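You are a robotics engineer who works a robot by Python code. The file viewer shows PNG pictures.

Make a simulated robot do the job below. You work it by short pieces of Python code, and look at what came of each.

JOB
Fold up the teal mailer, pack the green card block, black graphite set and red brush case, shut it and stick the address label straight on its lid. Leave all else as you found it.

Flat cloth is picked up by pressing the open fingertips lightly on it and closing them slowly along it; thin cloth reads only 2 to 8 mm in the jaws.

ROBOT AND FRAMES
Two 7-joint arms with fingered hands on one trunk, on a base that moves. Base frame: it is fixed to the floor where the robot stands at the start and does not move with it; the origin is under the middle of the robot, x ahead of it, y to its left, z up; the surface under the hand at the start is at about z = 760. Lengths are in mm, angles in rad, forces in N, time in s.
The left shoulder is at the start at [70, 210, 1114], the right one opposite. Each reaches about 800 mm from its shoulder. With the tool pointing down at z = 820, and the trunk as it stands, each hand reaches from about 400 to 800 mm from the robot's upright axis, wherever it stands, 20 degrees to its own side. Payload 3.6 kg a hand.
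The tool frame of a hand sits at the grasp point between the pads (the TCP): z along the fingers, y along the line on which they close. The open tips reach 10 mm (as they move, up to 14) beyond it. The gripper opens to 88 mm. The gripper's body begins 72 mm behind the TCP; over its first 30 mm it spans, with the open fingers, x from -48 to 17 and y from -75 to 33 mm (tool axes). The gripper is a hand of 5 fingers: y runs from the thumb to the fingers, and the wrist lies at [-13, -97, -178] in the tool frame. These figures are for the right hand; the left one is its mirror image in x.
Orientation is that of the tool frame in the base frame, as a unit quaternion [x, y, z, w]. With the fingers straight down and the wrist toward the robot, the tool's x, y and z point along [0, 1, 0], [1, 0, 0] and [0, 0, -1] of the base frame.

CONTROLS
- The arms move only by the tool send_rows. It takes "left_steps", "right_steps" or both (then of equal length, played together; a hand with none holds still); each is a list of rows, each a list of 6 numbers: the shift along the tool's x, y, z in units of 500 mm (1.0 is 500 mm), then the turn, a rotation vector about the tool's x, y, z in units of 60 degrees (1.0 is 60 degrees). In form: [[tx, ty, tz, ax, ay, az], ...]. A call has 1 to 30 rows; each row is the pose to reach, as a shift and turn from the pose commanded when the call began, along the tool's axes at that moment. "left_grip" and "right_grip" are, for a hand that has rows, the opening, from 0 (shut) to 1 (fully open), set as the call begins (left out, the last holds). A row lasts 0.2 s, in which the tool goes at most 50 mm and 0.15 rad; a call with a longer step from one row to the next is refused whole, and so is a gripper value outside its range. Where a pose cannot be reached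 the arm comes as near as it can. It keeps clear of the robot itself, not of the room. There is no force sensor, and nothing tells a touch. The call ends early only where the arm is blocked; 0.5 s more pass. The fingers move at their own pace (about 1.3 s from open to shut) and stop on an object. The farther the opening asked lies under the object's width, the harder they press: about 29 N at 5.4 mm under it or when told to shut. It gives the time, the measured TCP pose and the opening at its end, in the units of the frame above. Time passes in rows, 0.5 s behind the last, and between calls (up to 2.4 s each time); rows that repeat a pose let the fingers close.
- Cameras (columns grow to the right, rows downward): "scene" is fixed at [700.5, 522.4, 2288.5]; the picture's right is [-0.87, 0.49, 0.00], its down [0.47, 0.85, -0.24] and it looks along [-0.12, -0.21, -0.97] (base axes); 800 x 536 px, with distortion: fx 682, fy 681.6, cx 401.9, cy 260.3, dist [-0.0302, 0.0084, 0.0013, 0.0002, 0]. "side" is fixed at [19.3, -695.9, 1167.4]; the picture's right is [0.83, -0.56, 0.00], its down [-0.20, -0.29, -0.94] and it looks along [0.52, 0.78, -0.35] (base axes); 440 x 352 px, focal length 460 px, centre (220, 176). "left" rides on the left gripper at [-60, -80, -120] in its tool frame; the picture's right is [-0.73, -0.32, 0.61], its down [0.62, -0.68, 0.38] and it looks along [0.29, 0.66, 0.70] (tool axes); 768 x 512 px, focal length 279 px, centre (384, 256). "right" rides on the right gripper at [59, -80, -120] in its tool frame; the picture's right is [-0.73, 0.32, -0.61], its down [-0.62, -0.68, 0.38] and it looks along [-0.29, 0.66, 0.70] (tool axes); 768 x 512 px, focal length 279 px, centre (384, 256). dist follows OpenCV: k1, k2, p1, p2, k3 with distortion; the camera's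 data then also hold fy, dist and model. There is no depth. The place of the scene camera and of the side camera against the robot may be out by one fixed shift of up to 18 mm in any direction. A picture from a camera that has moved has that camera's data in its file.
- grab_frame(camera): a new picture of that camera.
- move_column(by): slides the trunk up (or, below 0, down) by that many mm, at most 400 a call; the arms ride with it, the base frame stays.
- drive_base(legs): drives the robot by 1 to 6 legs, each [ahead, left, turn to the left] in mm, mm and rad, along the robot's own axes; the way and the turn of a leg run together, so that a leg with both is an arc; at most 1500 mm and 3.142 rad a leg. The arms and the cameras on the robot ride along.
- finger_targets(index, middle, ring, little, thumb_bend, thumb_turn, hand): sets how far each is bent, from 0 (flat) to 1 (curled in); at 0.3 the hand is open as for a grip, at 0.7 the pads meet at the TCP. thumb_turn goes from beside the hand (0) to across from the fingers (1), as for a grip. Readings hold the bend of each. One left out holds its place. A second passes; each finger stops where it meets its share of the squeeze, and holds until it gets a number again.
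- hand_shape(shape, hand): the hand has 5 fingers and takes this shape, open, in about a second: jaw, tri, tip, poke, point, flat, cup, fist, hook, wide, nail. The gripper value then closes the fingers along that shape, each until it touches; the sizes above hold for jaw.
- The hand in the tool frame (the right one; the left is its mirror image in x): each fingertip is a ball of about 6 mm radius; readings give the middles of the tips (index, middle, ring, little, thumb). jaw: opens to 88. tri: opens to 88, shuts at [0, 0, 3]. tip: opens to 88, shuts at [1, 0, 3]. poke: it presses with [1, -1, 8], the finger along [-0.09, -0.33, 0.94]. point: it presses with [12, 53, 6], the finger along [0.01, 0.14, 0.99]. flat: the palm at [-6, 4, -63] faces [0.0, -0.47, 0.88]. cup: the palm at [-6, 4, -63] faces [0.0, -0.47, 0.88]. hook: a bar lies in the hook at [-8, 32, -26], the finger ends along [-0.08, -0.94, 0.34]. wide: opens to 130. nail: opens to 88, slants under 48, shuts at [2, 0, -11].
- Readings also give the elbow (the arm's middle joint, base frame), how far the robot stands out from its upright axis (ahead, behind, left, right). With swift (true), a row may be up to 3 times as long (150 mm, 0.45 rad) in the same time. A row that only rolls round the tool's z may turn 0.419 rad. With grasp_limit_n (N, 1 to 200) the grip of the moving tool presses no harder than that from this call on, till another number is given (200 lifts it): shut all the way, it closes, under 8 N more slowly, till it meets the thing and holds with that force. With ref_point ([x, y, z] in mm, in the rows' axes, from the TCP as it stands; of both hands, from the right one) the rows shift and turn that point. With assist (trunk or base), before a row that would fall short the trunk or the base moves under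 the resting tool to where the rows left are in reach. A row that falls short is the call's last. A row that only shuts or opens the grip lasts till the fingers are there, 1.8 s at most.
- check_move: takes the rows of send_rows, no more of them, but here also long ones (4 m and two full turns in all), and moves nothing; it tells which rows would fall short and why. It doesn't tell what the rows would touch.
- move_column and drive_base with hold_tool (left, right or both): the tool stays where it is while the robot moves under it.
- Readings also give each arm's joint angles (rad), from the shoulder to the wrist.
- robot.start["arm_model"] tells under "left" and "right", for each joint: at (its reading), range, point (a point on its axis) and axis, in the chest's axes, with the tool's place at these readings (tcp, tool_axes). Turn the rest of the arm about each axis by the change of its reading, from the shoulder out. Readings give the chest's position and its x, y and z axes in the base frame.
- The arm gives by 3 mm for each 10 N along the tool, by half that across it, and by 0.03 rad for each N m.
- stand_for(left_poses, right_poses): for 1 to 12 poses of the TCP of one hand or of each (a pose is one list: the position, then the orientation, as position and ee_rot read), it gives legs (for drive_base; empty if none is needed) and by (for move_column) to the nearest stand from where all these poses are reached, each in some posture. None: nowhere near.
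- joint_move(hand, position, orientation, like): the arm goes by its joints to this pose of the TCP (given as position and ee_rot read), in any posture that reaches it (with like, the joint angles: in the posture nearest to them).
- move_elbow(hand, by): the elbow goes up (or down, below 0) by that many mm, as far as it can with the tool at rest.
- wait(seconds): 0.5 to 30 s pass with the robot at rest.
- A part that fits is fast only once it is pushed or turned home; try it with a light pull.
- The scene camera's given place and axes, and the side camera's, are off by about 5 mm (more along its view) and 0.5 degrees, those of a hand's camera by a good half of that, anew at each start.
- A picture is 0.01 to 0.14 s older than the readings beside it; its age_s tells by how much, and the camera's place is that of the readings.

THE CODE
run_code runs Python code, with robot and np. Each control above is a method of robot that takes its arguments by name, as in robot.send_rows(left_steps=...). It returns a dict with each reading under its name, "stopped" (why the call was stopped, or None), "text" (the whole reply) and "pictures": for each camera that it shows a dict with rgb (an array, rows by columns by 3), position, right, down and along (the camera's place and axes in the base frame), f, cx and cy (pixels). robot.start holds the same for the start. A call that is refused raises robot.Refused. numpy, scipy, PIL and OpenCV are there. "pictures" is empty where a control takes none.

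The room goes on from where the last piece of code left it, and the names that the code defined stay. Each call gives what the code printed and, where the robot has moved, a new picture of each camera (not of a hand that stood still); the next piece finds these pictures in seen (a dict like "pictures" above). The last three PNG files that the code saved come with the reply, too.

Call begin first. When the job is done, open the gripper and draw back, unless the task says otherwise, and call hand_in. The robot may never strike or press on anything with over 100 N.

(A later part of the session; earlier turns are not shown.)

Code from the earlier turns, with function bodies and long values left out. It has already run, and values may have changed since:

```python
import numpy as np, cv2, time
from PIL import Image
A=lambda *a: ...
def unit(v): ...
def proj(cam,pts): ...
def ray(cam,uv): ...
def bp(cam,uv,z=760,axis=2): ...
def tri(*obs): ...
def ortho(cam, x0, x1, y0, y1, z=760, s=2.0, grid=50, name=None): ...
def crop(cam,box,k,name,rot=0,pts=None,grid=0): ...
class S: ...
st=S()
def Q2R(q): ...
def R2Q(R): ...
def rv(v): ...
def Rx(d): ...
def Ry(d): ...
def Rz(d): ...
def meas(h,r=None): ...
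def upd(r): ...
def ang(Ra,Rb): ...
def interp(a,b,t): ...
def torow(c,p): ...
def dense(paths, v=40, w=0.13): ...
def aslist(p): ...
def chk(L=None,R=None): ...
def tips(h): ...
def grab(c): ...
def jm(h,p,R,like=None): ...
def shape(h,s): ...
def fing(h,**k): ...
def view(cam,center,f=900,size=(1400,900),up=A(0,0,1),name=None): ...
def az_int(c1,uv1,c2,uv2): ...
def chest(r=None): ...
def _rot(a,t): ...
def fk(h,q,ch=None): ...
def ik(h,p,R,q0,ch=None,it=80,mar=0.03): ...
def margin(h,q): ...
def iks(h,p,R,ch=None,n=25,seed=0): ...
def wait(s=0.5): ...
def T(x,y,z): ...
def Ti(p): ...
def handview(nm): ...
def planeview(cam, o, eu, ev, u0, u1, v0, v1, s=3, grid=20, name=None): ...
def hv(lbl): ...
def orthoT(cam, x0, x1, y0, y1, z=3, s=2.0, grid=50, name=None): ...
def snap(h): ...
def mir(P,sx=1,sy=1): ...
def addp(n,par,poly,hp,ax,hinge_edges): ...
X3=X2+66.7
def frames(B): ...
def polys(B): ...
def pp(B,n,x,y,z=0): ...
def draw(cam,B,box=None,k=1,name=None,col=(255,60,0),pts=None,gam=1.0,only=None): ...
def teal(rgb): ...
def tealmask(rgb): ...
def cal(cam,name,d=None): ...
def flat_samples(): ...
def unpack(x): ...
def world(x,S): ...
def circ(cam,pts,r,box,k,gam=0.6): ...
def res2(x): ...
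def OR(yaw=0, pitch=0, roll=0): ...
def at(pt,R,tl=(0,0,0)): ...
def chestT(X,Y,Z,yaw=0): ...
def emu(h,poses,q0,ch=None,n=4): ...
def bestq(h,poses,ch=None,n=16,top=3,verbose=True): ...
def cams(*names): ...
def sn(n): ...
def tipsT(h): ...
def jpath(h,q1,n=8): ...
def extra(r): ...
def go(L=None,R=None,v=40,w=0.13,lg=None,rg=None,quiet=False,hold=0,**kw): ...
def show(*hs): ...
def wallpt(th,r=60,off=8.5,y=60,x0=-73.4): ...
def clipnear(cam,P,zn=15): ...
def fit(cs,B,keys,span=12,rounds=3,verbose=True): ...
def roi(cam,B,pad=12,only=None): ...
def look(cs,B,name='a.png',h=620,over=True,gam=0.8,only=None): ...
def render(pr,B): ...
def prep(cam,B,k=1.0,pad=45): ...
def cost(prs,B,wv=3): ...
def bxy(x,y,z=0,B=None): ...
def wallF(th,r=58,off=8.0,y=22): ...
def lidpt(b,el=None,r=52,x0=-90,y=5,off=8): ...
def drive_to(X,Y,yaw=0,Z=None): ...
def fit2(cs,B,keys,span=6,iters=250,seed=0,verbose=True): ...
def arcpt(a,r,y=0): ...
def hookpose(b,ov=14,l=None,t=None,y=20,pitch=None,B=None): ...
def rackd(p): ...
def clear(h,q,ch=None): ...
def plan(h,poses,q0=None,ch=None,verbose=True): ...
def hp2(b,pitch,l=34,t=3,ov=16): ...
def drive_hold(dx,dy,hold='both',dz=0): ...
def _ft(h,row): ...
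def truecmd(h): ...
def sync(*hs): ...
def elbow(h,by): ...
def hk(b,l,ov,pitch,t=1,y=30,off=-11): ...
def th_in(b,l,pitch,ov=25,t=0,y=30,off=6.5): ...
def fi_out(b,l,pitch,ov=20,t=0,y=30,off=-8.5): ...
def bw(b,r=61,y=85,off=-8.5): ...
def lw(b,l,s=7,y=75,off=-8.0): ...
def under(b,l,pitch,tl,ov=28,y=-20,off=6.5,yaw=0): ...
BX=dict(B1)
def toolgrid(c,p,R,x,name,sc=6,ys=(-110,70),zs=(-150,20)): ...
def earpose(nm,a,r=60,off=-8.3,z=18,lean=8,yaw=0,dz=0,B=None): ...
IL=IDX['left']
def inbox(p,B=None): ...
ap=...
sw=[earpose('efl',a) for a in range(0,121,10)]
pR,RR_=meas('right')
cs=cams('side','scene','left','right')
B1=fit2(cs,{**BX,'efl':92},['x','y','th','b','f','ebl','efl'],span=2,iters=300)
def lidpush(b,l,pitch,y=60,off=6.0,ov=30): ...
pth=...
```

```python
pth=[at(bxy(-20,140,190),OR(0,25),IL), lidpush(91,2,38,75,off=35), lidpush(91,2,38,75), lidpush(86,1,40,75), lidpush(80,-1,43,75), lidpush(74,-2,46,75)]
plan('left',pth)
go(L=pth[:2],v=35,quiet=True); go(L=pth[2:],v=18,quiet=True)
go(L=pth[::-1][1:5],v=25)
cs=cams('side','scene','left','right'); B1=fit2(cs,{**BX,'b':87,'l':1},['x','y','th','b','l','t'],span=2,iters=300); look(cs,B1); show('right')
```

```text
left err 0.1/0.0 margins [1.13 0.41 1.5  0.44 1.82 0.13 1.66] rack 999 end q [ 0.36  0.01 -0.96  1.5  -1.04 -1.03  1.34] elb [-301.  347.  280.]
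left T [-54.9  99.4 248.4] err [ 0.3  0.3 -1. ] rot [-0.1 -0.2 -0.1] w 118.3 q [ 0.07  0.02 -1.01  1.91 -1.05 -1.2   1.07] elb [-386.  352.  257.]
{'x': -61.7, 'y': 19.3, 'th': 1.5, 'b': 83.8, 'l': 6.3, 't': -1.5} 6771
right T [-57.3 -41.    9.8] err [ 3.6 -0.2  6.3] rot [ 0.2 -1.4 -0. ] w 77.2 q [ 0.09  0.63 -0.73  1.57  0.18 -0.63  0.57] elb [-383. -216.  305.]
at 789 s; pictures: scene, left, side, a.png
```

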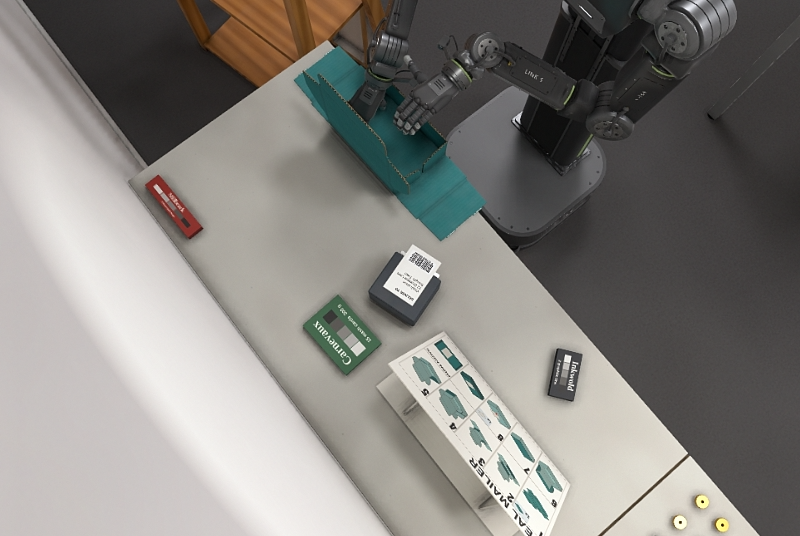

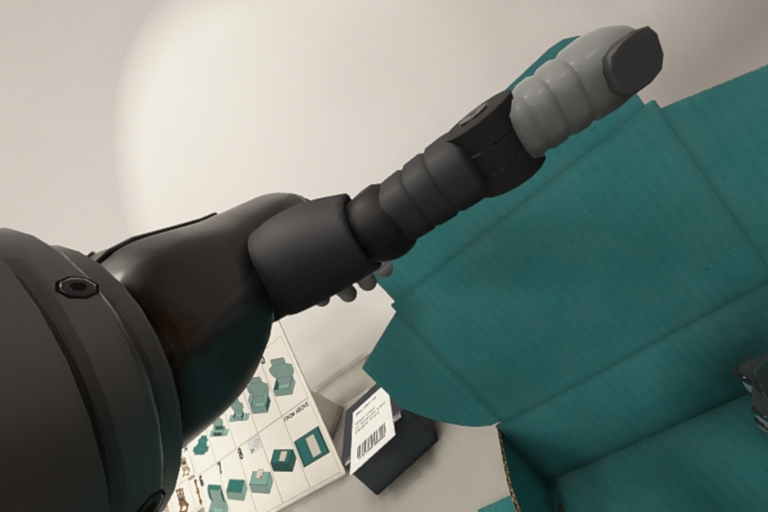

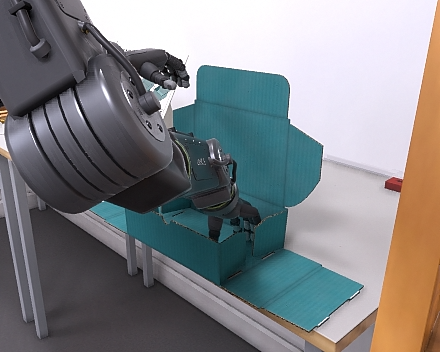

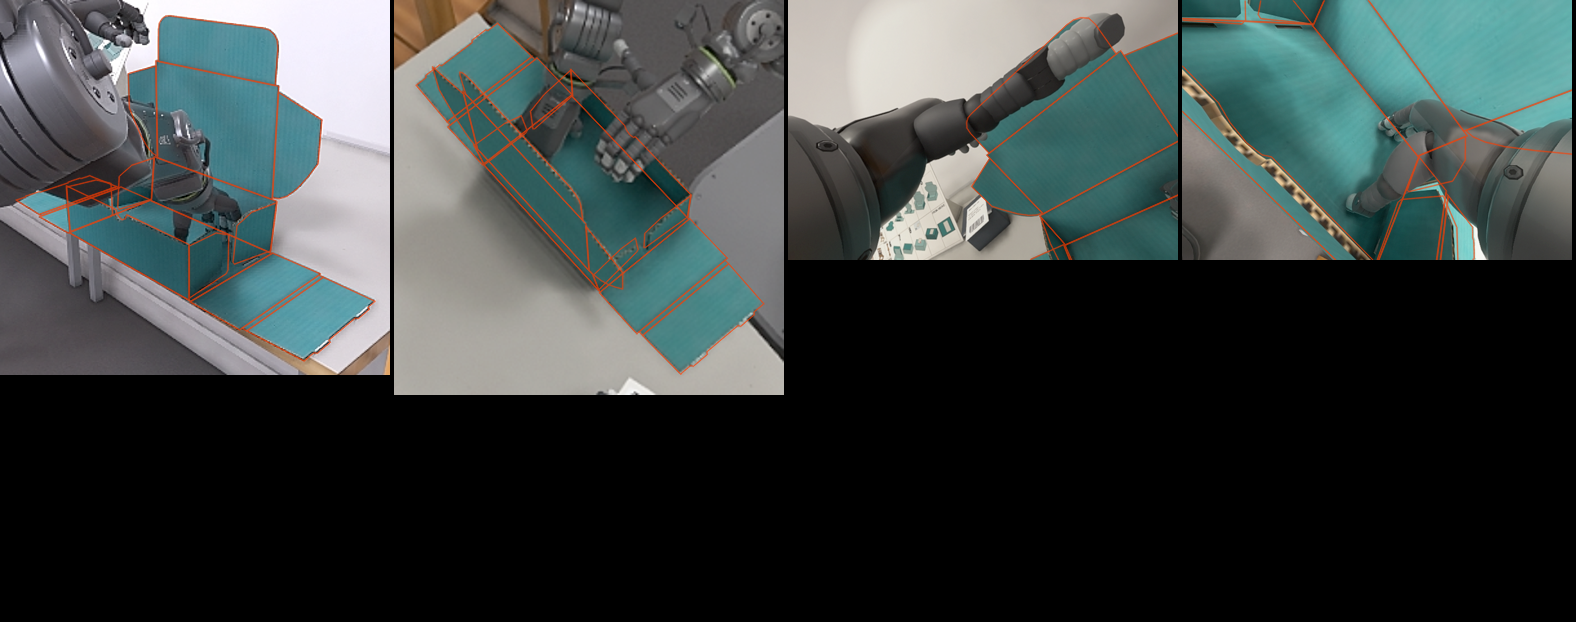

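```python
BX.update({k_:B1[k_] for k_ in ('b','l','t')})
pth=[at((-110,200,200),OR(0,35)),at((-200,215,70),OR(0,35))]
plan('left',pth); go(L=pth,v=40,quiet=True)
fing('left',index=0,middle=0,ring=0,little=0); wait(1.5); show('left')
print(st.last['left_fingertips']); print(tipsT('left'))
cs=cams('side','scene','left','right'); look(cs,BX)
```

```text
left err 0.0/0.0 margins [0.85 0.54 1.53 0.38 1.41 0.23 1.24] rack 999 end q [-0.3   0.41 -1.04  1.75 -1.45 -1.05  1.77] elb [-498.  468.  279.]
left T [-198.7  213.1   70.7] err [ 1.3 -1.9  0.7] rot [-0.1 -0.2 -0.2] w 138.8 q [-0.29  0.42 -1.06  1.75 -1.45 -1.07  1.77] elb [-495.  472.  278.]
[[-10.0, 80.6, -20.0], [9.2, 89.0, -15.8], [27.2, 82.1, -19.5], [44.0, 63.7, -30.9], [-89.4, -38.8, -74.9]]
[[-144.39  203.06  133.49]
 [-135.04  222.23  134.85]
 [-142.74  240.25  133.87]
 [-164.29  257.13  132.56]
 [-273.91  124.08  109.77]]
at 798 s; pictures: scene, left, side, a.png
```

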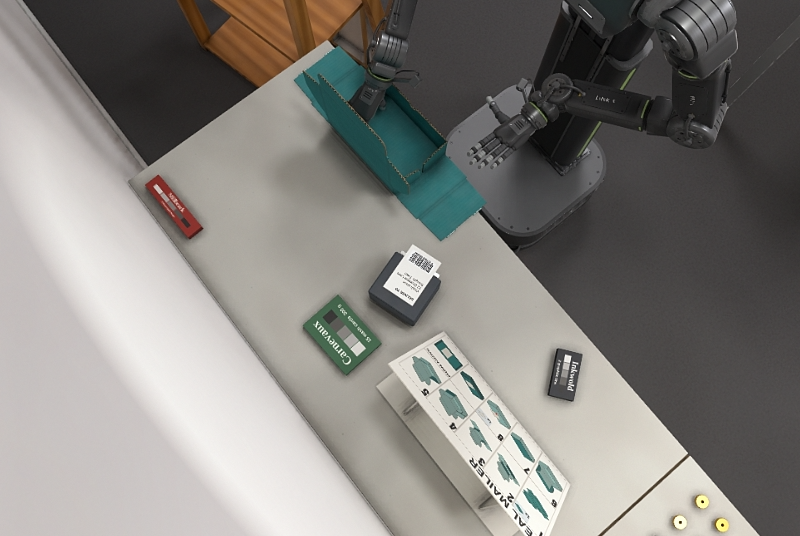

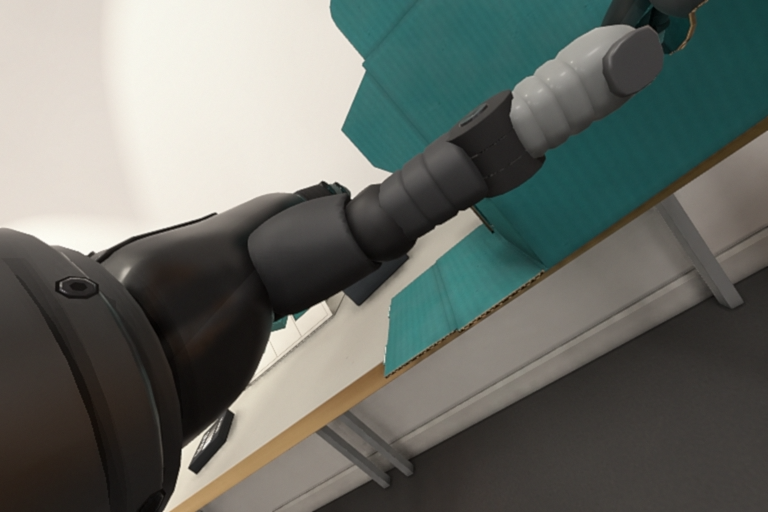

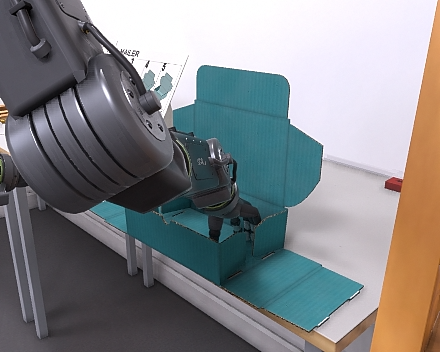

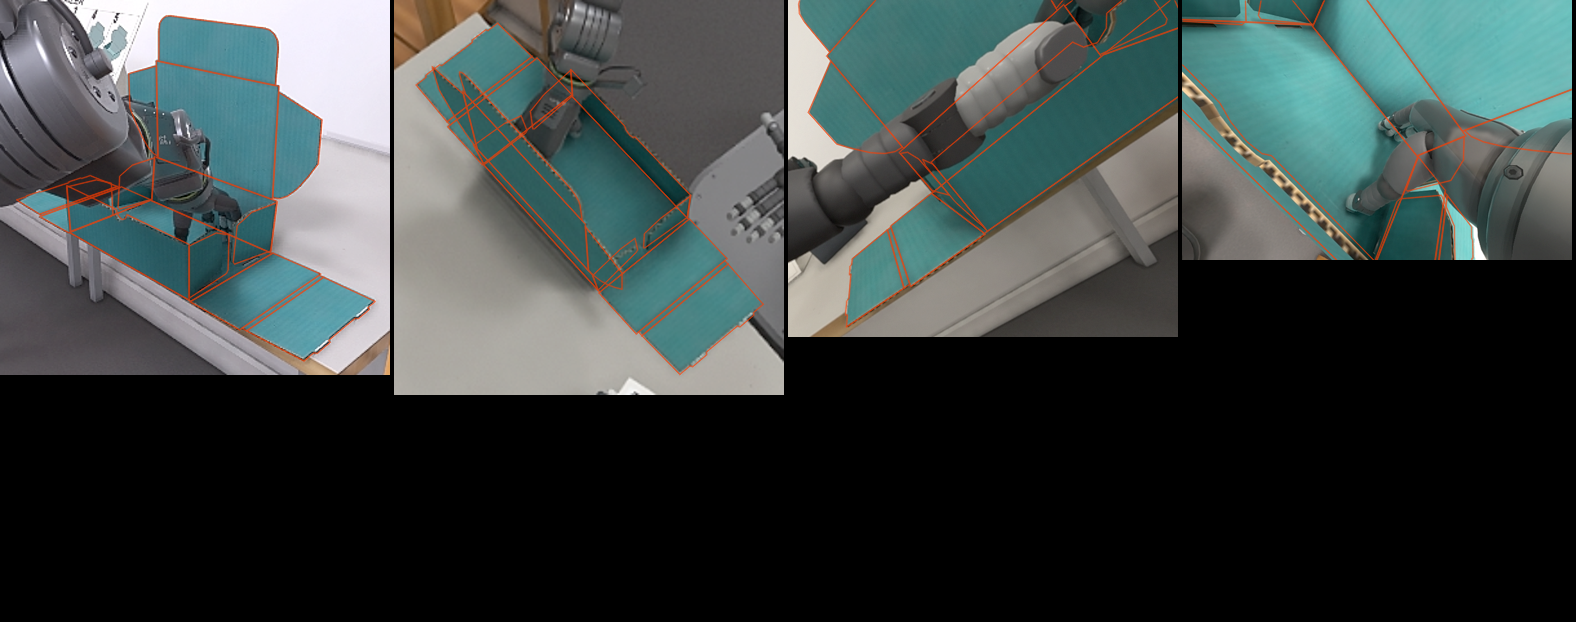

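```python
cL=cs[2]
for uv in [(381,363),(300,408),(180,476)]: print(Ti(bp(cL,uv,760)))
print('flap edge',Ti(pp(BX,'sl',-79,182,0)))
fing('left',middle=.4,ring=.4,little=.4); wait(1)
IF={'left':A(-10,80.6,-20),'right':A(10,80.6,-20)}
def liftpose(h,a,r=62,x=-69,off=-8.5,pitch=35,yaw=0):
    s=1 if h=='left' else -1; nm='sl' if s>0 else 'sr'
    return at(Ti(pp({**BX,nm:a},nm,x,s*(120.3+r),off)),OR(BX['th']+yaw,pitch),IF[h])
ap=[liftpose('left',0,x=-110,off=-14,pitch=30),liftpose('left',0,x=-69,off=-14,pitch=30)]
sw=[liftpose('left',a,x=max(-69,-69) if a<15 else -62,pitch=30) for a in range(0,91,10)]
for ps in ap+sw[::3]: print(Ti(ps[0]+ps[1]@IF['left']))
plan('left',ap+sw); print(chk(L=ap+sw))
```

```text
[-111.77  299.46    0.  ]
[-87.97 433.88   0.  ]
[-27.93 793.46   0.  ]
flap edge [-144.72  199.22    2.5 ]
[-175.72  198.76  -11.5 ]
[-134.73  199.76  -11.5 ]
[-134.73  199.76   -6.  ]
[-127.64  195.88   26.14]
[-127.16  176.3    51.94]
[-126.43  146.45   64.5 ]
left err 0.0/0.0 margins [0.89 0.57 1.43 0.96 1.27 0.34 0.77] rack 999 end q [-0.19  0.17 -1.06  1.39 -1.43 -1.03  1.83] elb [-470.  393.  257.]
every row is in reach
left fingertips at the last pose, as now bent (base frame): [[331.0, 35.0, 824.0], [303.0, 49.0, 782.0], [299.0, 62.0, 786.0], [291.0, 74.0, 797.0], [217.0, -69.0, 812.0]]
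at 802 s; pictures: scene, side
```

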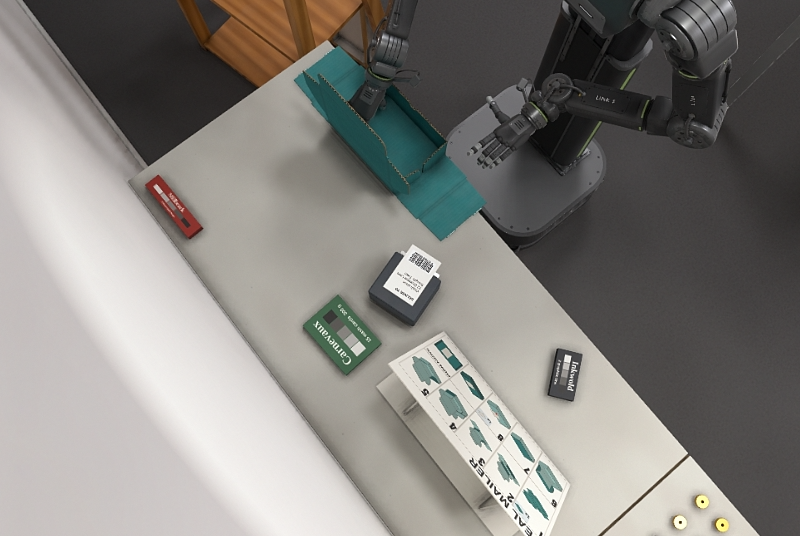

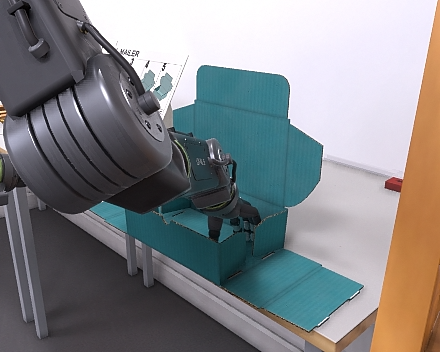

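```python
cL=cams('left')[0]
im=cv2.resize(cL['rgb'][256:512,100:560],None,fx=3,fy=3,interpolation=cv2.INTER_CUBIC).copy()
for X,col in ((-116,(255,0,0)),(-126,(0,0,255)),(-106,(0,255,0))):
    for Y in range(200,900,25):
        u,v=proj(cL,np.array([T(X,Y,0)]))[0]; cv2.circle(im,(int((u-100+.5)*3),int((v-256+.5)*3)),2,col,-1)
Image.fromarray(im).save('a.png')
```

```text
at 804 s; pictures: a.png
```

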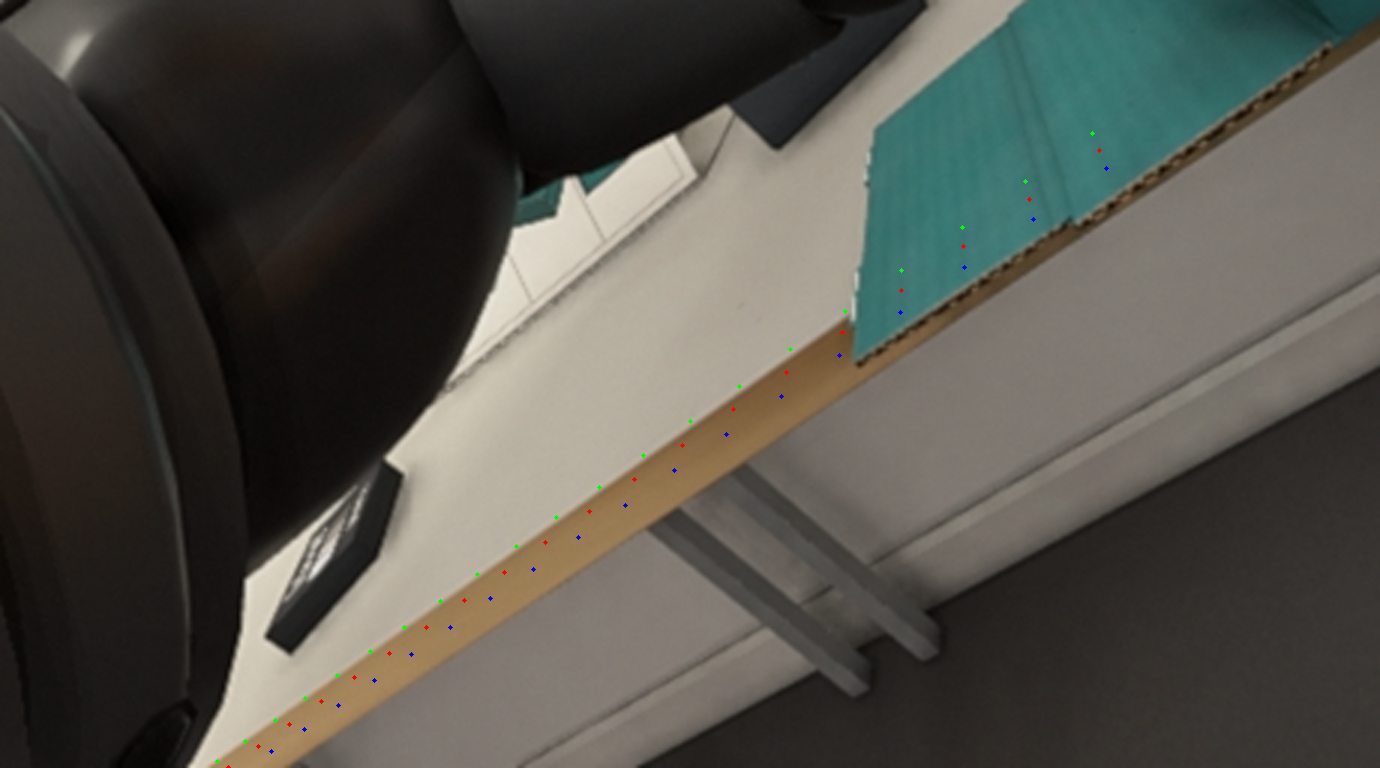

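```python
ap=[liftpose('left',0,x=-115,off=40,pitch=30),liftpose('left',0,x=-108,off=-14,pitch=28),liftpose('left',0,x=-63,off=-14,pitch=28)]
sw=[liftpose('left',a,x=-63,pitch=28) for a in range(0,91,10)]
plan('left',ap+sw)
go(L=ap,v=25,quiet=True); go(L=sw[:6],v=12)
cs=cams('side','scene','left','right'); B1=fit2(cs,{**BX,'sl':48},['x','y','th','sl','pl'],span=3,iters=200); look(cs,B1); show('right')
```

```text
left err 0.0/0.0 margins [0.86 0.58 1.44 0.92 1.32 0.33 0.82] rack 999 end q [-0.2   0.18 -1.06  1.43 -1.37 -1.02  1.78] elb [-473.  395.  258.]
left T [-191.5  195.    -9.9] err [-1.1  2.2  1.1] rot [-0.   0.1  0.1] w 137.8 q [-0.2   0.26 -1.06  1.41 -1.38 -1.01  1.88] elb [-467.  422.  259.]
{'x': -62.0, 'y': 19.8, 'th': 1.2, 'sl': 53.8, 'pl': -0.1} 6971
right T [-59.2 -39.4  10.5] err [1.7 1.4 7. ] rot [ 0.2 -1.4  0. ] w 77.0 q [ 0.09  0.63 -0.73  1.57  0.19 -0.63  0.57] elb [-384. -217.  300.]
at 811 s; pictures: scene, left, side, a.png
```

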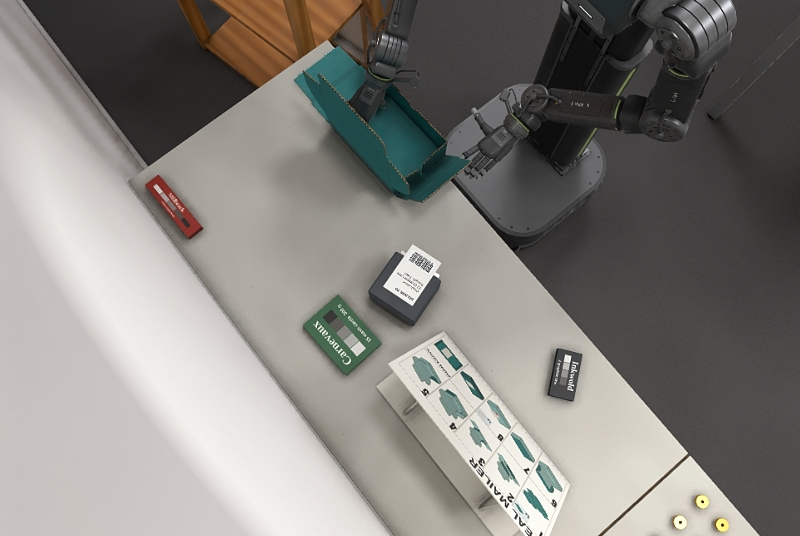

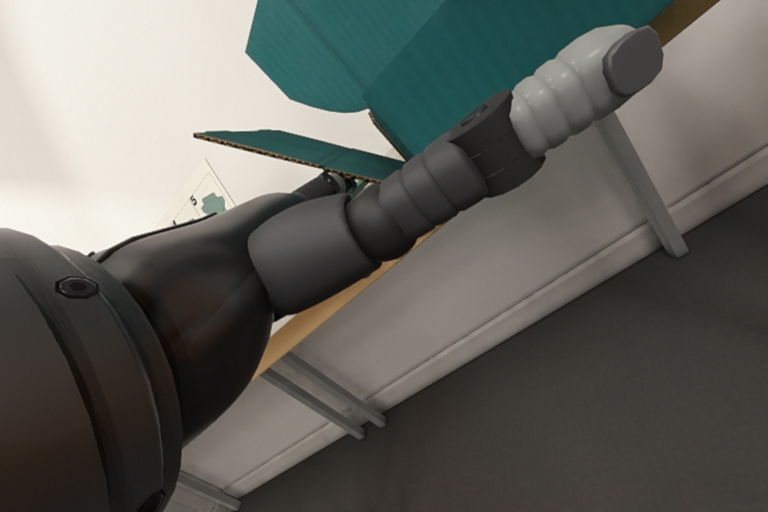

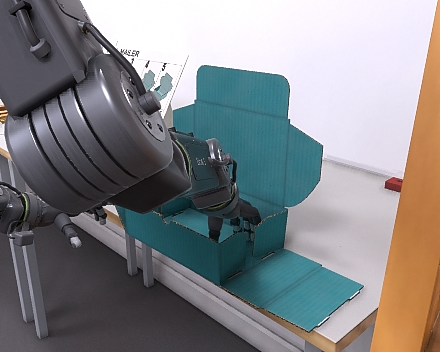

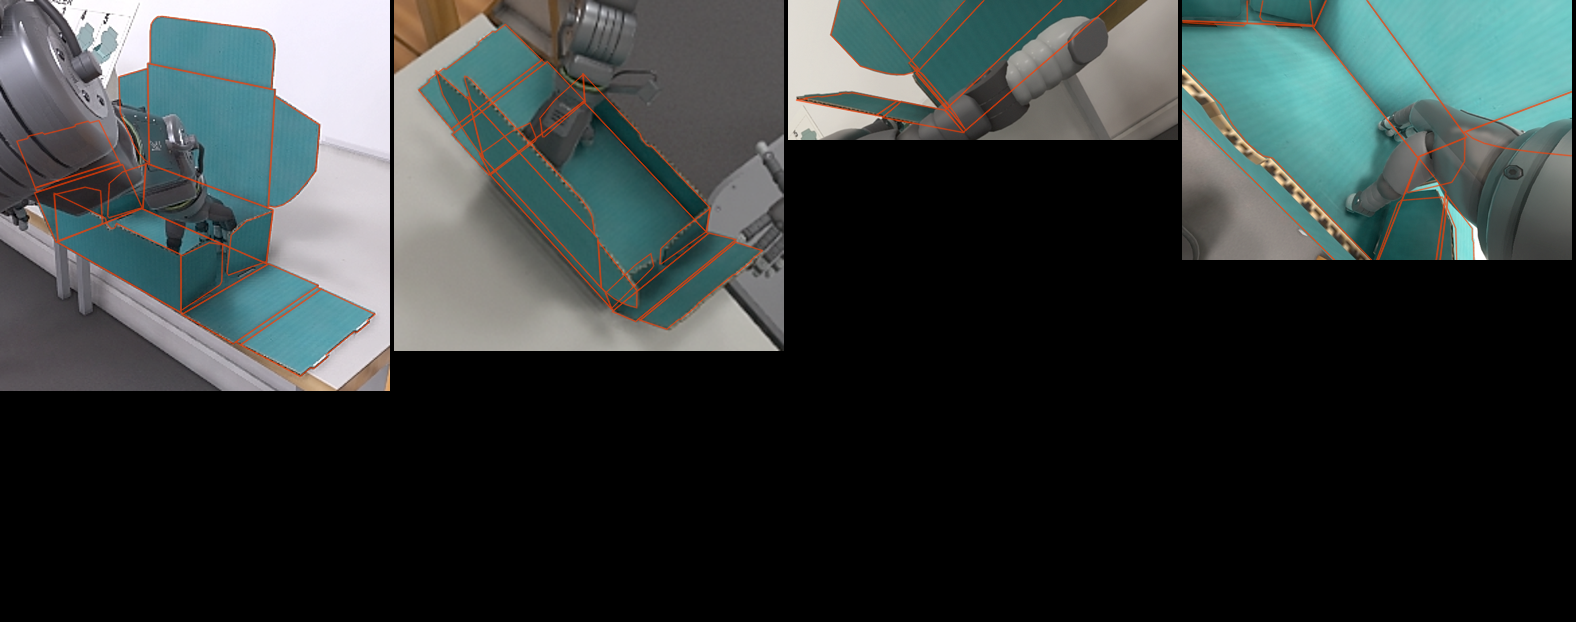

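```python
go(L=[liftpose('left',a,x=-63,pitch=28) for a in (60,70,80,85,89)],v=12)
cs=cams('side','scene','left','right'); B2=fit2(cs,{**BX,'sl':88},['x','y','th','sl','pl'],span=3,iters=200); look(cs,B2,'b.png'); show('right')
go(L=[liftpose('left',a,x=-63,pitch=28) for a in (80,65,50,40)]+[liftpose('left',35,x=-110,pitch=28)],v=18)
cs=cams('side','scene','left','right'); B1=fit2(cs,{**B2,'sl':56},['x','y','th','sl','pl','b','l'],span=3,iters=300); look(cs,B1)
```

```text
left T [-189.   158.8    8. ] err [ 0.4  2.8 -0.8] rot [-0.1  0.1  0.3] w 136.6 q [-0.2   0.18 -1.06  1.43 -1.37 -1.04  1.78] elb [-470.  400.  256.]
{'x': -61.4, 'y': 19.9, 'th': 1.3, 'sl': 108.8, 'pl': 6.2} 6341
right T [-59.3 -39.4  10.5] err [1.6 1.4 7. ] rot [ 0.2 -1.4  0. ] w 77.0 q [ 0.09  0.63 -0.73  1.57  0.19 -0.63  0.57] elb [-384. -217.  300.]
left T [-237.8  200.7  -22.6] err [-0.2 -0.2  1.8] rot [ 0.2 -0.1 -0. ] w 139.0 q [-0.27  0.27 -1.09  1.38 -1.48 -1.06  1.98] elb [-488.  426.  265.]
{'x': -60.8, 'y': 19.6, 'th': 1.3, 'sl': 60.1, 'pl': -0.8, 'b': 84.2, 'l': 6.5} 6139
at 819 s; pictures: scene, left, side, b.png, a.png
```

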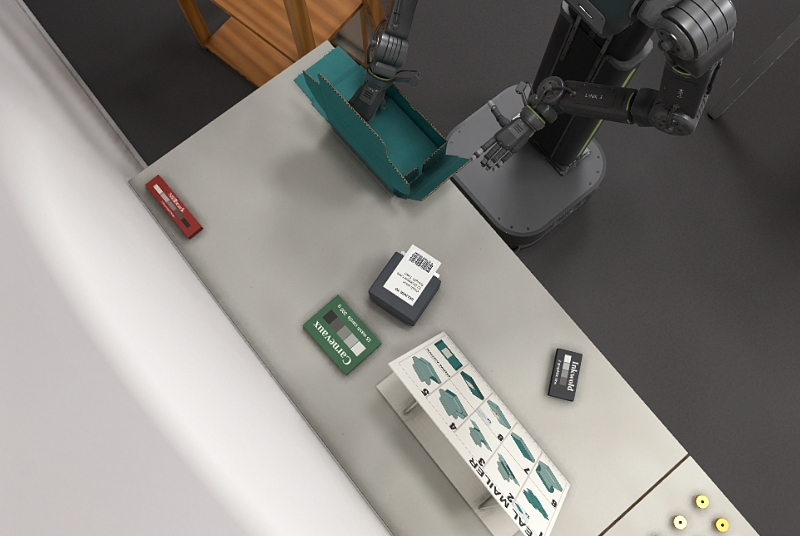

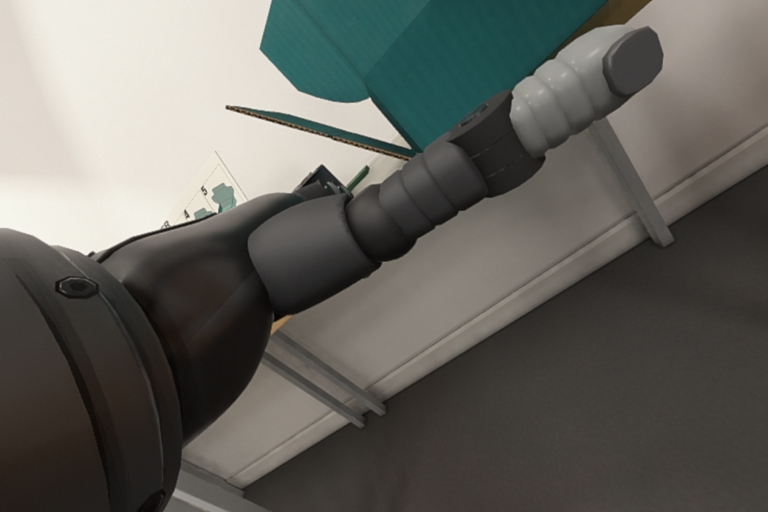

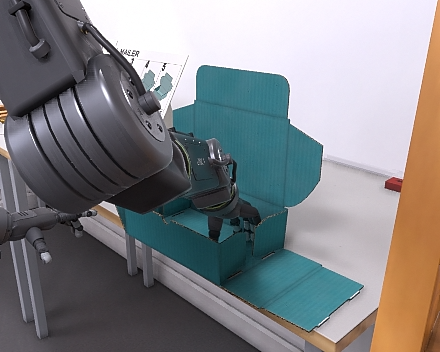

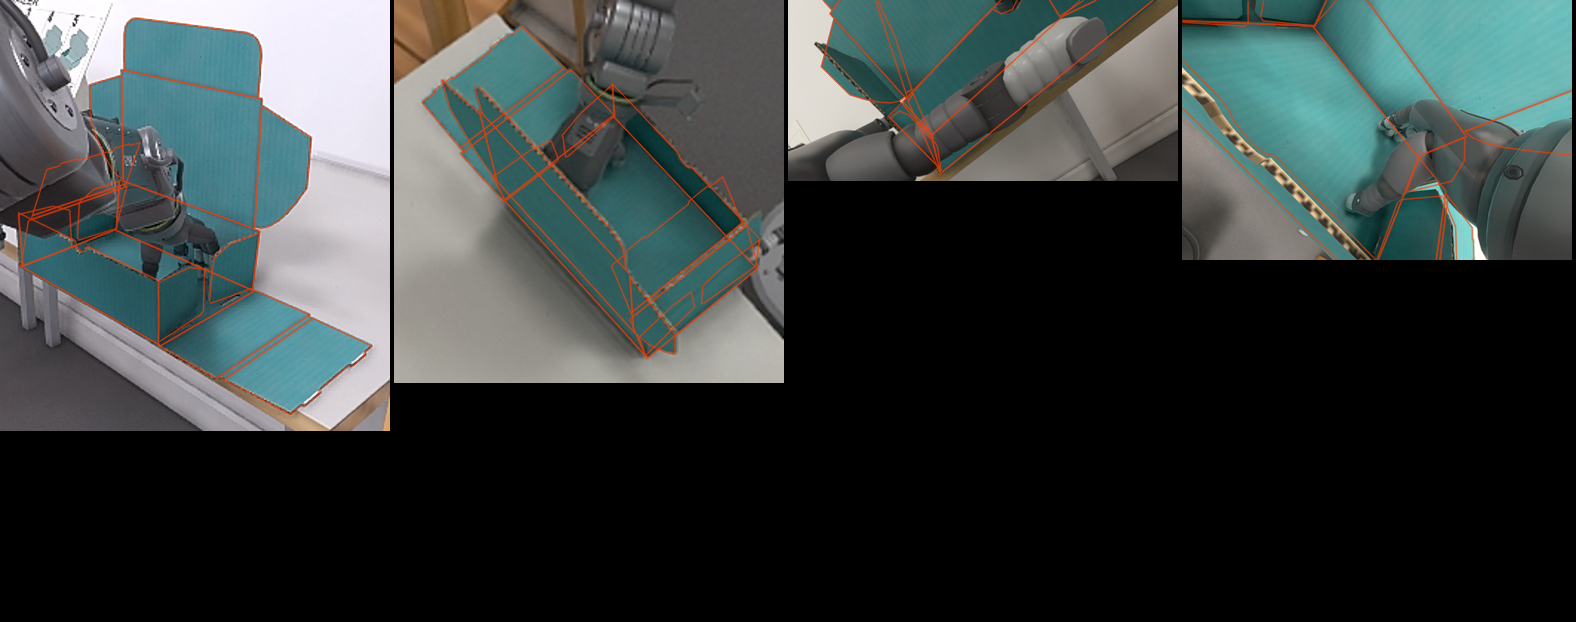

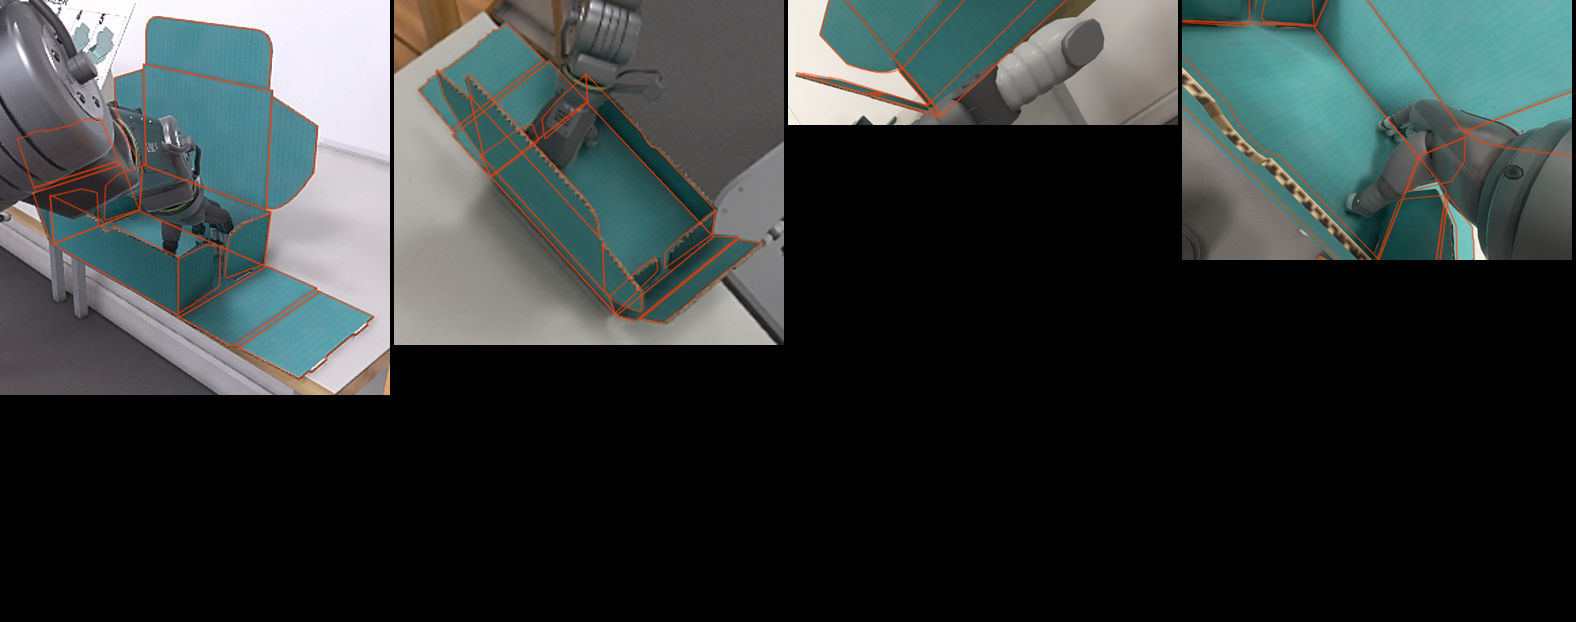

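```python
BX.update({'x':-61.2,'y':19.6,'th':1.3,'sl':60,'pl':0,'il':0,'b':84,'l':6.4})
def rollpose(h,sl,phi,r=55,zt=None,d=None,pitch=None,yaw=90,x=-15,gap=3,off=-8.5):
    """returns pose, grip. fingertip on the inner flap; thumb on the outer wall at height zt (or given d, pitch)"""
    s=1 if h=='left' else -1; k='l' if s>0 else 'r'
    B={**BX,'s'+k:sl,'p'+k:phi/2,'i'+k:phi/2}
    F=inbox(pp(B,'i'+k,x,s*(201+r),off))
    if zt is not None:
        dy=120.3+8.5+gap-s*F[1]; dz=F[2]-zt; d=np.hypot(dy/np.sin(np.radians(yaw)),dz); pitch=np.degrees(np.arcsin(dz/d))
    R=OR(BX['th']-s*yaw,pitch)
    return at(bxy(*F),R,A(-s*4.8,d/2-0.5,3)), (d-13)/87, (round(d,1),round(pitch,1))
seq0=[(55,0,40),(60,0,40),(70,9,42),(80,17,44),(90,26,45),(90,45,45),(90,60,44),(90,75,38),(90,88,32)]
for yaw in (90,75,60):
    pth=[at((-200,260,60),OR(0,25)),at((-120,300,150),OR(-30,25)),at((-90,290,130),OR(-yaw*.8,35))]
    pth+=[rollpose('left',a,ph,d=84,pitch=p_,yaw=yaw)[0] for a,ph,p_ in seq0]
    pth+=[rollpose('left',90,ph,zt=z_,r=r_,yaw=yaw)[0] for ph,z_,r_ in ((105,45,55),(120,42,55),(135,38,55),(150,33,53),(165,30,50),(178,28,48))]
    print(yaw); o=plan('left',pth)
    for ps,oo in zip(pth,o[0]): print('   ',np.round(Ti(ps[0])),np.round(oo[0],1),np.round(oo[3]),oo[4])
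```

```text
90
left err 0.0/0.0 margins [0.82 0.73 0.71 0.37 1.48 0.33 0.8 ] rack 999 end q [ 0.95  0.34 -1.84  1.23 -1.37  0.42  2.17] elb [-186.  442.  381.]
    [-200.  260.   60.] 0.0 [-499.  468.  278.] [-0.31  0.41 -1.02  1.66 -1.34 -1.    1.79]
    [-120.  300.  150.] 0.0 [-499.  506.  294.] [-0.34  0.54 -0.95  1.9  -1.16 -0.97  1.61]
    [-90. 290. 130.] 0.0 [-473.  548.  315.] [-0.27  0.7  -0.92  2.03 -0.98 -0.83  1.49]
    [-77. 258.  84.] 0.0 [-441.  586.  344.] [-0.16  0.87 -0.91  2.11 -0.77 -0.68  1.39]
    [-77. 249.  91.] 0.0 [-407.  617.  380.] [-0.    1.02 -0.94  2.15 -0.54 -0.5   1.3 ]
    [-76. 218. 105.] 0.0 [-400.  620.  386.] [ 0.04  1.04 -0.94  2.06 -0.56 -0.28  1.31]
    [-75. 186. 111.] 0.0 [-393.  619.  385.] [ 0.07  1.04 -0.93  1.97 -0.59 -0.06  1.31]
    [-74. 153. 109.] 0.0 [-384.  614.  380.] [ 0.12  1.01 -0.91  1.86 -0.61  0.17  1.29]
    [-74. 136. 100.] 0.0 [-371.  606.  373.] [ 0.18  0.96 -0.91  1.74 -0.63  0.39  1.27]
    [-74. 125.  91.] 0.0 [-354.  595.  365.] [ 0.26  0.91 -0.93  1.6  -0.64  0.61  1.23]
    [-74. 119.  81.] 0.0 [-328.  563.  343.] [ 0.34  0.77 -0.96  1.37 -0.67  0.84  1.16]
    [-74. 117.  72.] 0.0 [-296.  522.  327.] [ 0.44  0.61 -1.    1.08 -0.69  1.08  1.06]
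    [-74. 116.  63.] 0.0 [-296.  524.  328.] [ 0.45  0.61 -1.    1.13 -0.7   1.05  1.09]
    [-74. 117.  54.] 0.0 [-294.  517.  325.] [ 0.45  0.59 -1.01  1.18 -0.7   1.    1.12]
    [-74. 120.  45.] 0.0 [-290.  501.  318.] [ 0.45  0.53 -1.01  1.19 -0.7   0.96  1.13]
    [-74. 125.  38.] 0.0 [-284.  480.  310.] [ 0.46  0.46 -1.03  1.15 -0.71  0.93  1.12]
    [-74. 131.  34.] 0.0 [-280.  464.  306.] [ 0.46  0.4  -1.03  1.1  -0.72  0.93  1.1 ]
    [-74. 137.  32.] 0.0 [-277.  452.  304.] [ 0.47  0.36 -1.05  1.05 -0.73  0.91  1.09]
75
left err 0.0/0.0 margins [0.82 0.54 0.07 0.37 1.53 0.41 0.71] rack 999 end q [ 1.27  0.16 -2.48  1.37 -0.78 -0.14  2.28] elb [-140.  397.  449.]
    [-200.  260.   60.] 0.0 [-499.  468.  278.] [-0.31  0.41 -1.02  1.66 -1.34 -1.    1.79]
    [-120.  300.  150.] 0.0 [-499.  506.  294.] [-0.34  0.54 -0.95  1.9  -1.16 -0.97  1.61]
    [-90. 290. 130.] 0.0 [-473.  548.  315.] [-0.27  0.7  -0.92  2.03 -0.98 -0.83  1.49]
    [-86. 258.  84.] 0.0 [-441.  586.  344.] [-0.16  0.87 -0.91  2.11 -0.77 -0.68  1.39]
    [-85. 248.  91.] 0.0 [-407.  617.  380.] [-0.    1.02 -0.94  2.15 -0.54 -0.5   1.3 ]
    [-85. 218. 105.] 0.0 [-402.  617.  381.] [ 0.02  1.02 -0.9   2.03 -0.61 -0.22  1.33]
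    [-84. 186. 111.] 0.0 [-400.  608.  369.] [ 0.02  0.97 -0.82  1.89 -0.69  0.09  1.34]
    [-83. 153. 109.] 0.0 [-390.  593.  353.] [ 0.06  0.89 -0.76  1.72 -0.71  0.39  1.29]
    [-82. 136. 100.] 0.0 [-356.  539.  313.] [ 0.19  0.66 -0.78  1.33 -0.73  0.8   1.12]
    [-82. 125.  91.] 0.0 [-355.  539.  314.] [ 0.19  0.66 -0.8   1.37 -0.74  0.76  1.14]
    [-83. 119.  81.] 0.0 [-353.  531.  309.] [ 0.2   0.63 -0.81  1.42 -0.76  0.71  1.17]
    [-83. 117.  72.] 0.0 [-349.  515.  300.] [ 0.21  0.57 -0.83  1.43 -0.77  0.68  1.17]
    [-84. 117.  63.] 0.0 [-343.  494.  291.] [ 0.22  0.5  -0.86  1.4  -0.79  0.64  1.16]
    [-83. 118.  54.] 0.0 [-339.  478.  286.] [ 0.23  0.44 -0.87  1.35 -0.8   0.63  1.14]
    [-82. 121.  45.] 0.0 [-336.  468.  283.] [ 0.25  0.41 -0.89  1.31 -0.81  0.62  1.13]
    [-81. 126.  38.] 0.0 [-321.  474.  291.] [ 0.31  0.44 -1.    1.34 -0.9   0.5   1.27]
    [-79. 132.  34.] 0.0 [-299.  481.  303.] [ 0.41  0.47 -1.16  1.37 -0.99  0.37  1.45]
    [-78. 138.  32.] 0.0 [-235.  486.  349.] [ 0.73  0.49 -1.62  1.42 -1.16  0.12  1.93]
60
left err 0.1/0.0 margins [0.82 0.66 0.28 0.37 1.53 0.41 1.22] rack 999 end q [ 1.16  0.27 -2.28  1.47 -0.   -0.36  1.51] elb [-156.  428.  423.]
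    [-200.  260.   60.] 0.0 [-499.  468.  278.] [-0.31  0.41 -1.02  1.66 -1.34 -1.    1.79]
    [-120.  300.  150.] 0.0 [-499.  506.  294.] [-0.34  0.54 -0.95  1.9  -1.16 -0.97  1.61]
    [-90. 290. 130.] 0.0 [-473.  548.  315.] [-0.27  0.7  -0.92  2.03 -0.98 -0.83  1.49]
    [-94. 256.  84.] 0.0 [-441.  586.  344.] [-0.16  0.87 -0.91  2.11 -0.77 -0.68  1.39]
    [-94. 246.  91.] 0.0 [-407.  617.  380.] [-0.    1.02 -0.94  2.15 -0.54 -0.5   1.3 ]
    [-93. 216. 105.] 0.0 [-411.  609.  369.] [-0.03  0.97 -0.84  2.   -0.7  -0.2   1.38]
    [-92. 184. 111.] 0.0 [-423.  584.  340.] [-0.1   0.84 -0.64  1.83 -0.83  0.17  1.38]
    [-91. 151. 109.] 0.0 [-419.  526.  296.] [-0.08  0.59 -0.55  1.52 -0.86  0.56  1.17]
    [-90. 134. 100.] 0.0 [-417.  527.  296.] [-0.07  0.6  -0.57  1.56 -0.88  0.52  1.21]
    [-90. 123.  91.] 0.0 [-415.  517.  291.] [-0.05  0.56 -0.61  1.6  -0.9   0.47  1.22]
    [-92. 117.  81.] 0.0 [-412.  499.  282.] [-0.04  0.5  -0.64  1.6  -0.92  0.44  1.21]
    [-93. 114.  72.] 0.0 [-407.  477.  273.] [-0.02  0.42 -0.67  1.56 -0.94  0.41  1.19]
    [-95. 118.  63.] 0.0 [-404.  461.  267.] [-0.01  0.37 -0.68  1.51 -0.95  0.41  1.16]
    [-94. 119.  54.] 0.0 [-400.  451.  265.] [ 0.01  0.34 -0.7   1.47 -0.97  0.39  1.15]
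    [-92. 122.  45.] 0.0 [-372.  470.  274.] [ 0.12  0.41 -0.89  1.5  -1.05  0.21  1.35]
    [-89. 127.  38.] 0.0 [-317.  492.  300.] [ 0.36  0.51 -1.25  1.53 -1.07 -0.02  1.61]
    [-86. 133.  34.] 0.0 [-216.  486.  367.] [ 0.85  0.49 -1.89  1.58 -0.56 -0.35  1.59]
    [-83. 139.  32.] 0.0 [-185.  463.  392.] [ 1.    0.4  -2.07  1.57 -0.31 -0.4   1.54]
at 819 s; pictures: none, as the robot has not moved
```

```python
go(L=[at((-235,260,60),OR(0,25))],v=35,quiet=True)
shape('left','jaw')
p0,g0,_=rollpose('left',52,0,d=84,pitch=40)
pth=[at((-130,305,150),OR(-30,25)),at((-90,300,130),OR(-72,35)),p0]
go(L=pth,v=35,lg=g0)
print(st.last['left_fingertips'],[np.round(inbox(t_),1) for t_ in tips('left')])
cs=cams('side','scene','left','right'); B1=fit2(cs,BX,['x','y','th','sl','pl'],span=2,iters=150); look(cs,B1)
```

```text
left T [-77.5 265.4  78.7] err [-0.6  1.8 -1.1] rot [ 0.2 -0.2  0.2] w 72.4 q [ 0.39  0.58 -0.88  1.06 -0.79  1.13  1.08] elb [-301.  521.  318.]
[[-4.4, 41.4, 2.4], [8.7, 41.7, 2.7], [23.0, 42.6, 0.9], [35.8, 42.9, -13.0], [0.6, -42.8, 2.9]] [array([-15.1, 212.7, 103.4]), array([ -2. , 212.3, 103.4]), array([ 12.3, 212.8, 105.4]), array([ 25. , 221.6, 116.3]), array([-10.1, 277.1,  49.1])]
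{'x': -61.6, 'y': 20.0, 'th': 1.3, 'sl': 60.9, 'pl': -4.4} 6148
at 828 s; pictures: scene, left, side, a.png
```

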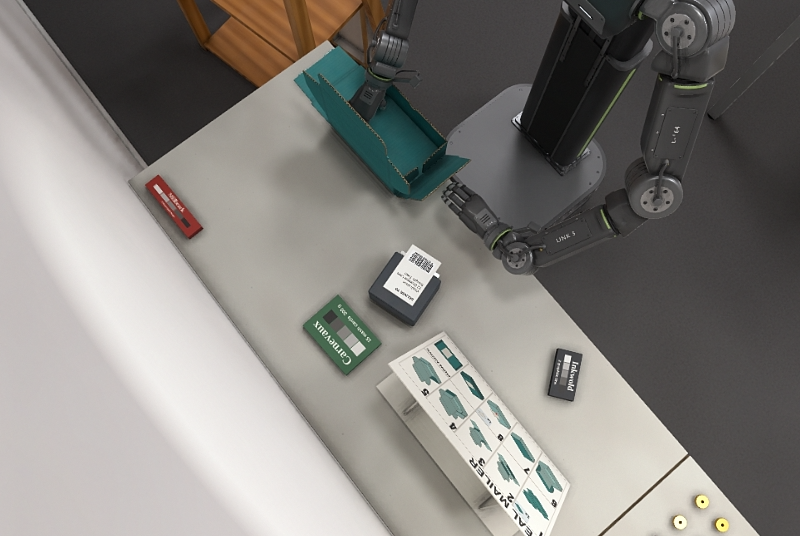

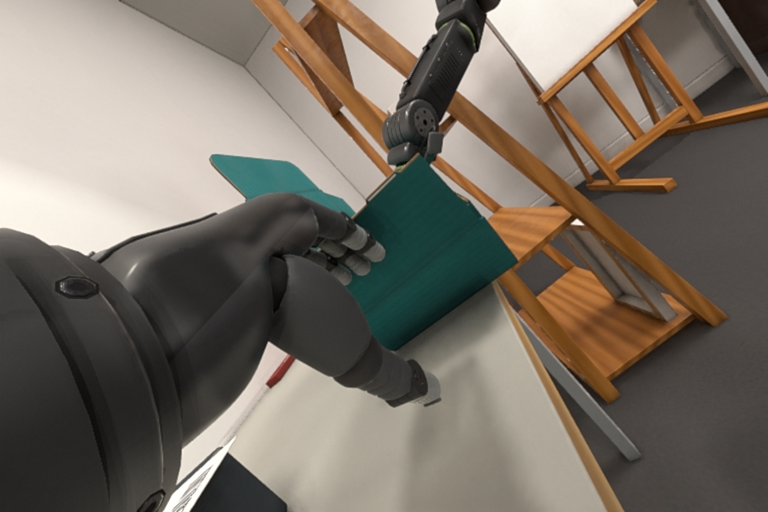

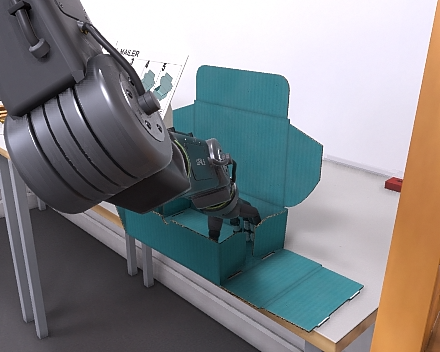

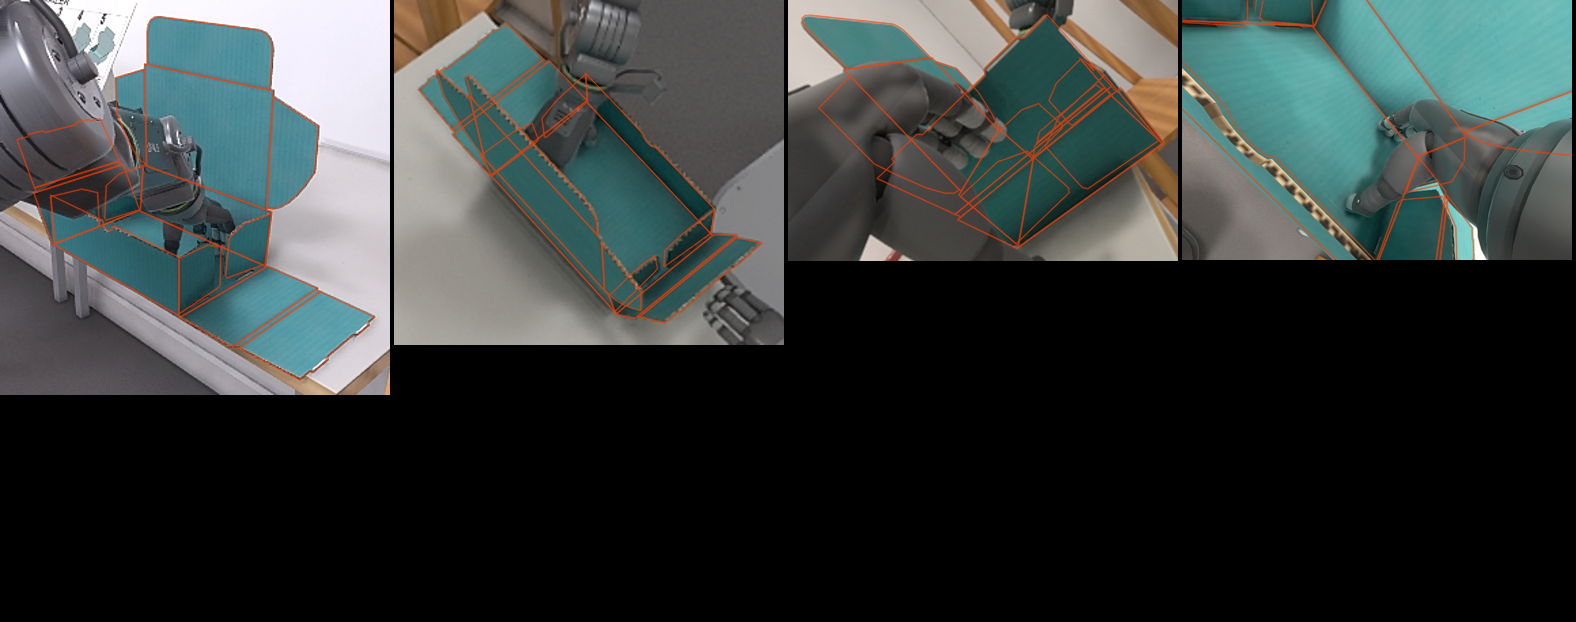

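```python
go(L=[rollpose('left',a,ph,d=84,pitch=p_)[0] for a,ph,p_ in [(60,0,40),(70,9,42),(80,17,44),(90,26,45),(90,35,45)]],v=14)
cs=cams('side','scene','left','right'); B1=fit2(cs,{**BX,'sl':89,'pl':18,'il':18},['x','y','th','sl','pl','il'],span=2,iters=250); look(cs,B1); show('right')
```

```text
left T [-74.1 143.4 105.8] err [ 0.1 -1.1  0.2] rot [-0.4 -0.  -0.3] w 71.4 q [ 0.42  0.4  -0.93  1.13 -0.82  0.97  1.16] elb [-292.  466.  297.]
{'x': -61.2, 'y': 20.1, 'th': 1.0, 'sl': 90.0, 'pl': 17.9, 'il': 18.2} 6127
right T [-59.6 -39.3  10.5] err [1.3 1.5 7. ] rot [ 0.1 -1.5 -0. ] w 77.0 q [ 0.08  0.63 -0.73  1.58  0.18 -0.63  0.57] elb [-383. -219.  306.]
at 833 s; pictures: scene, left, side, a.png
```

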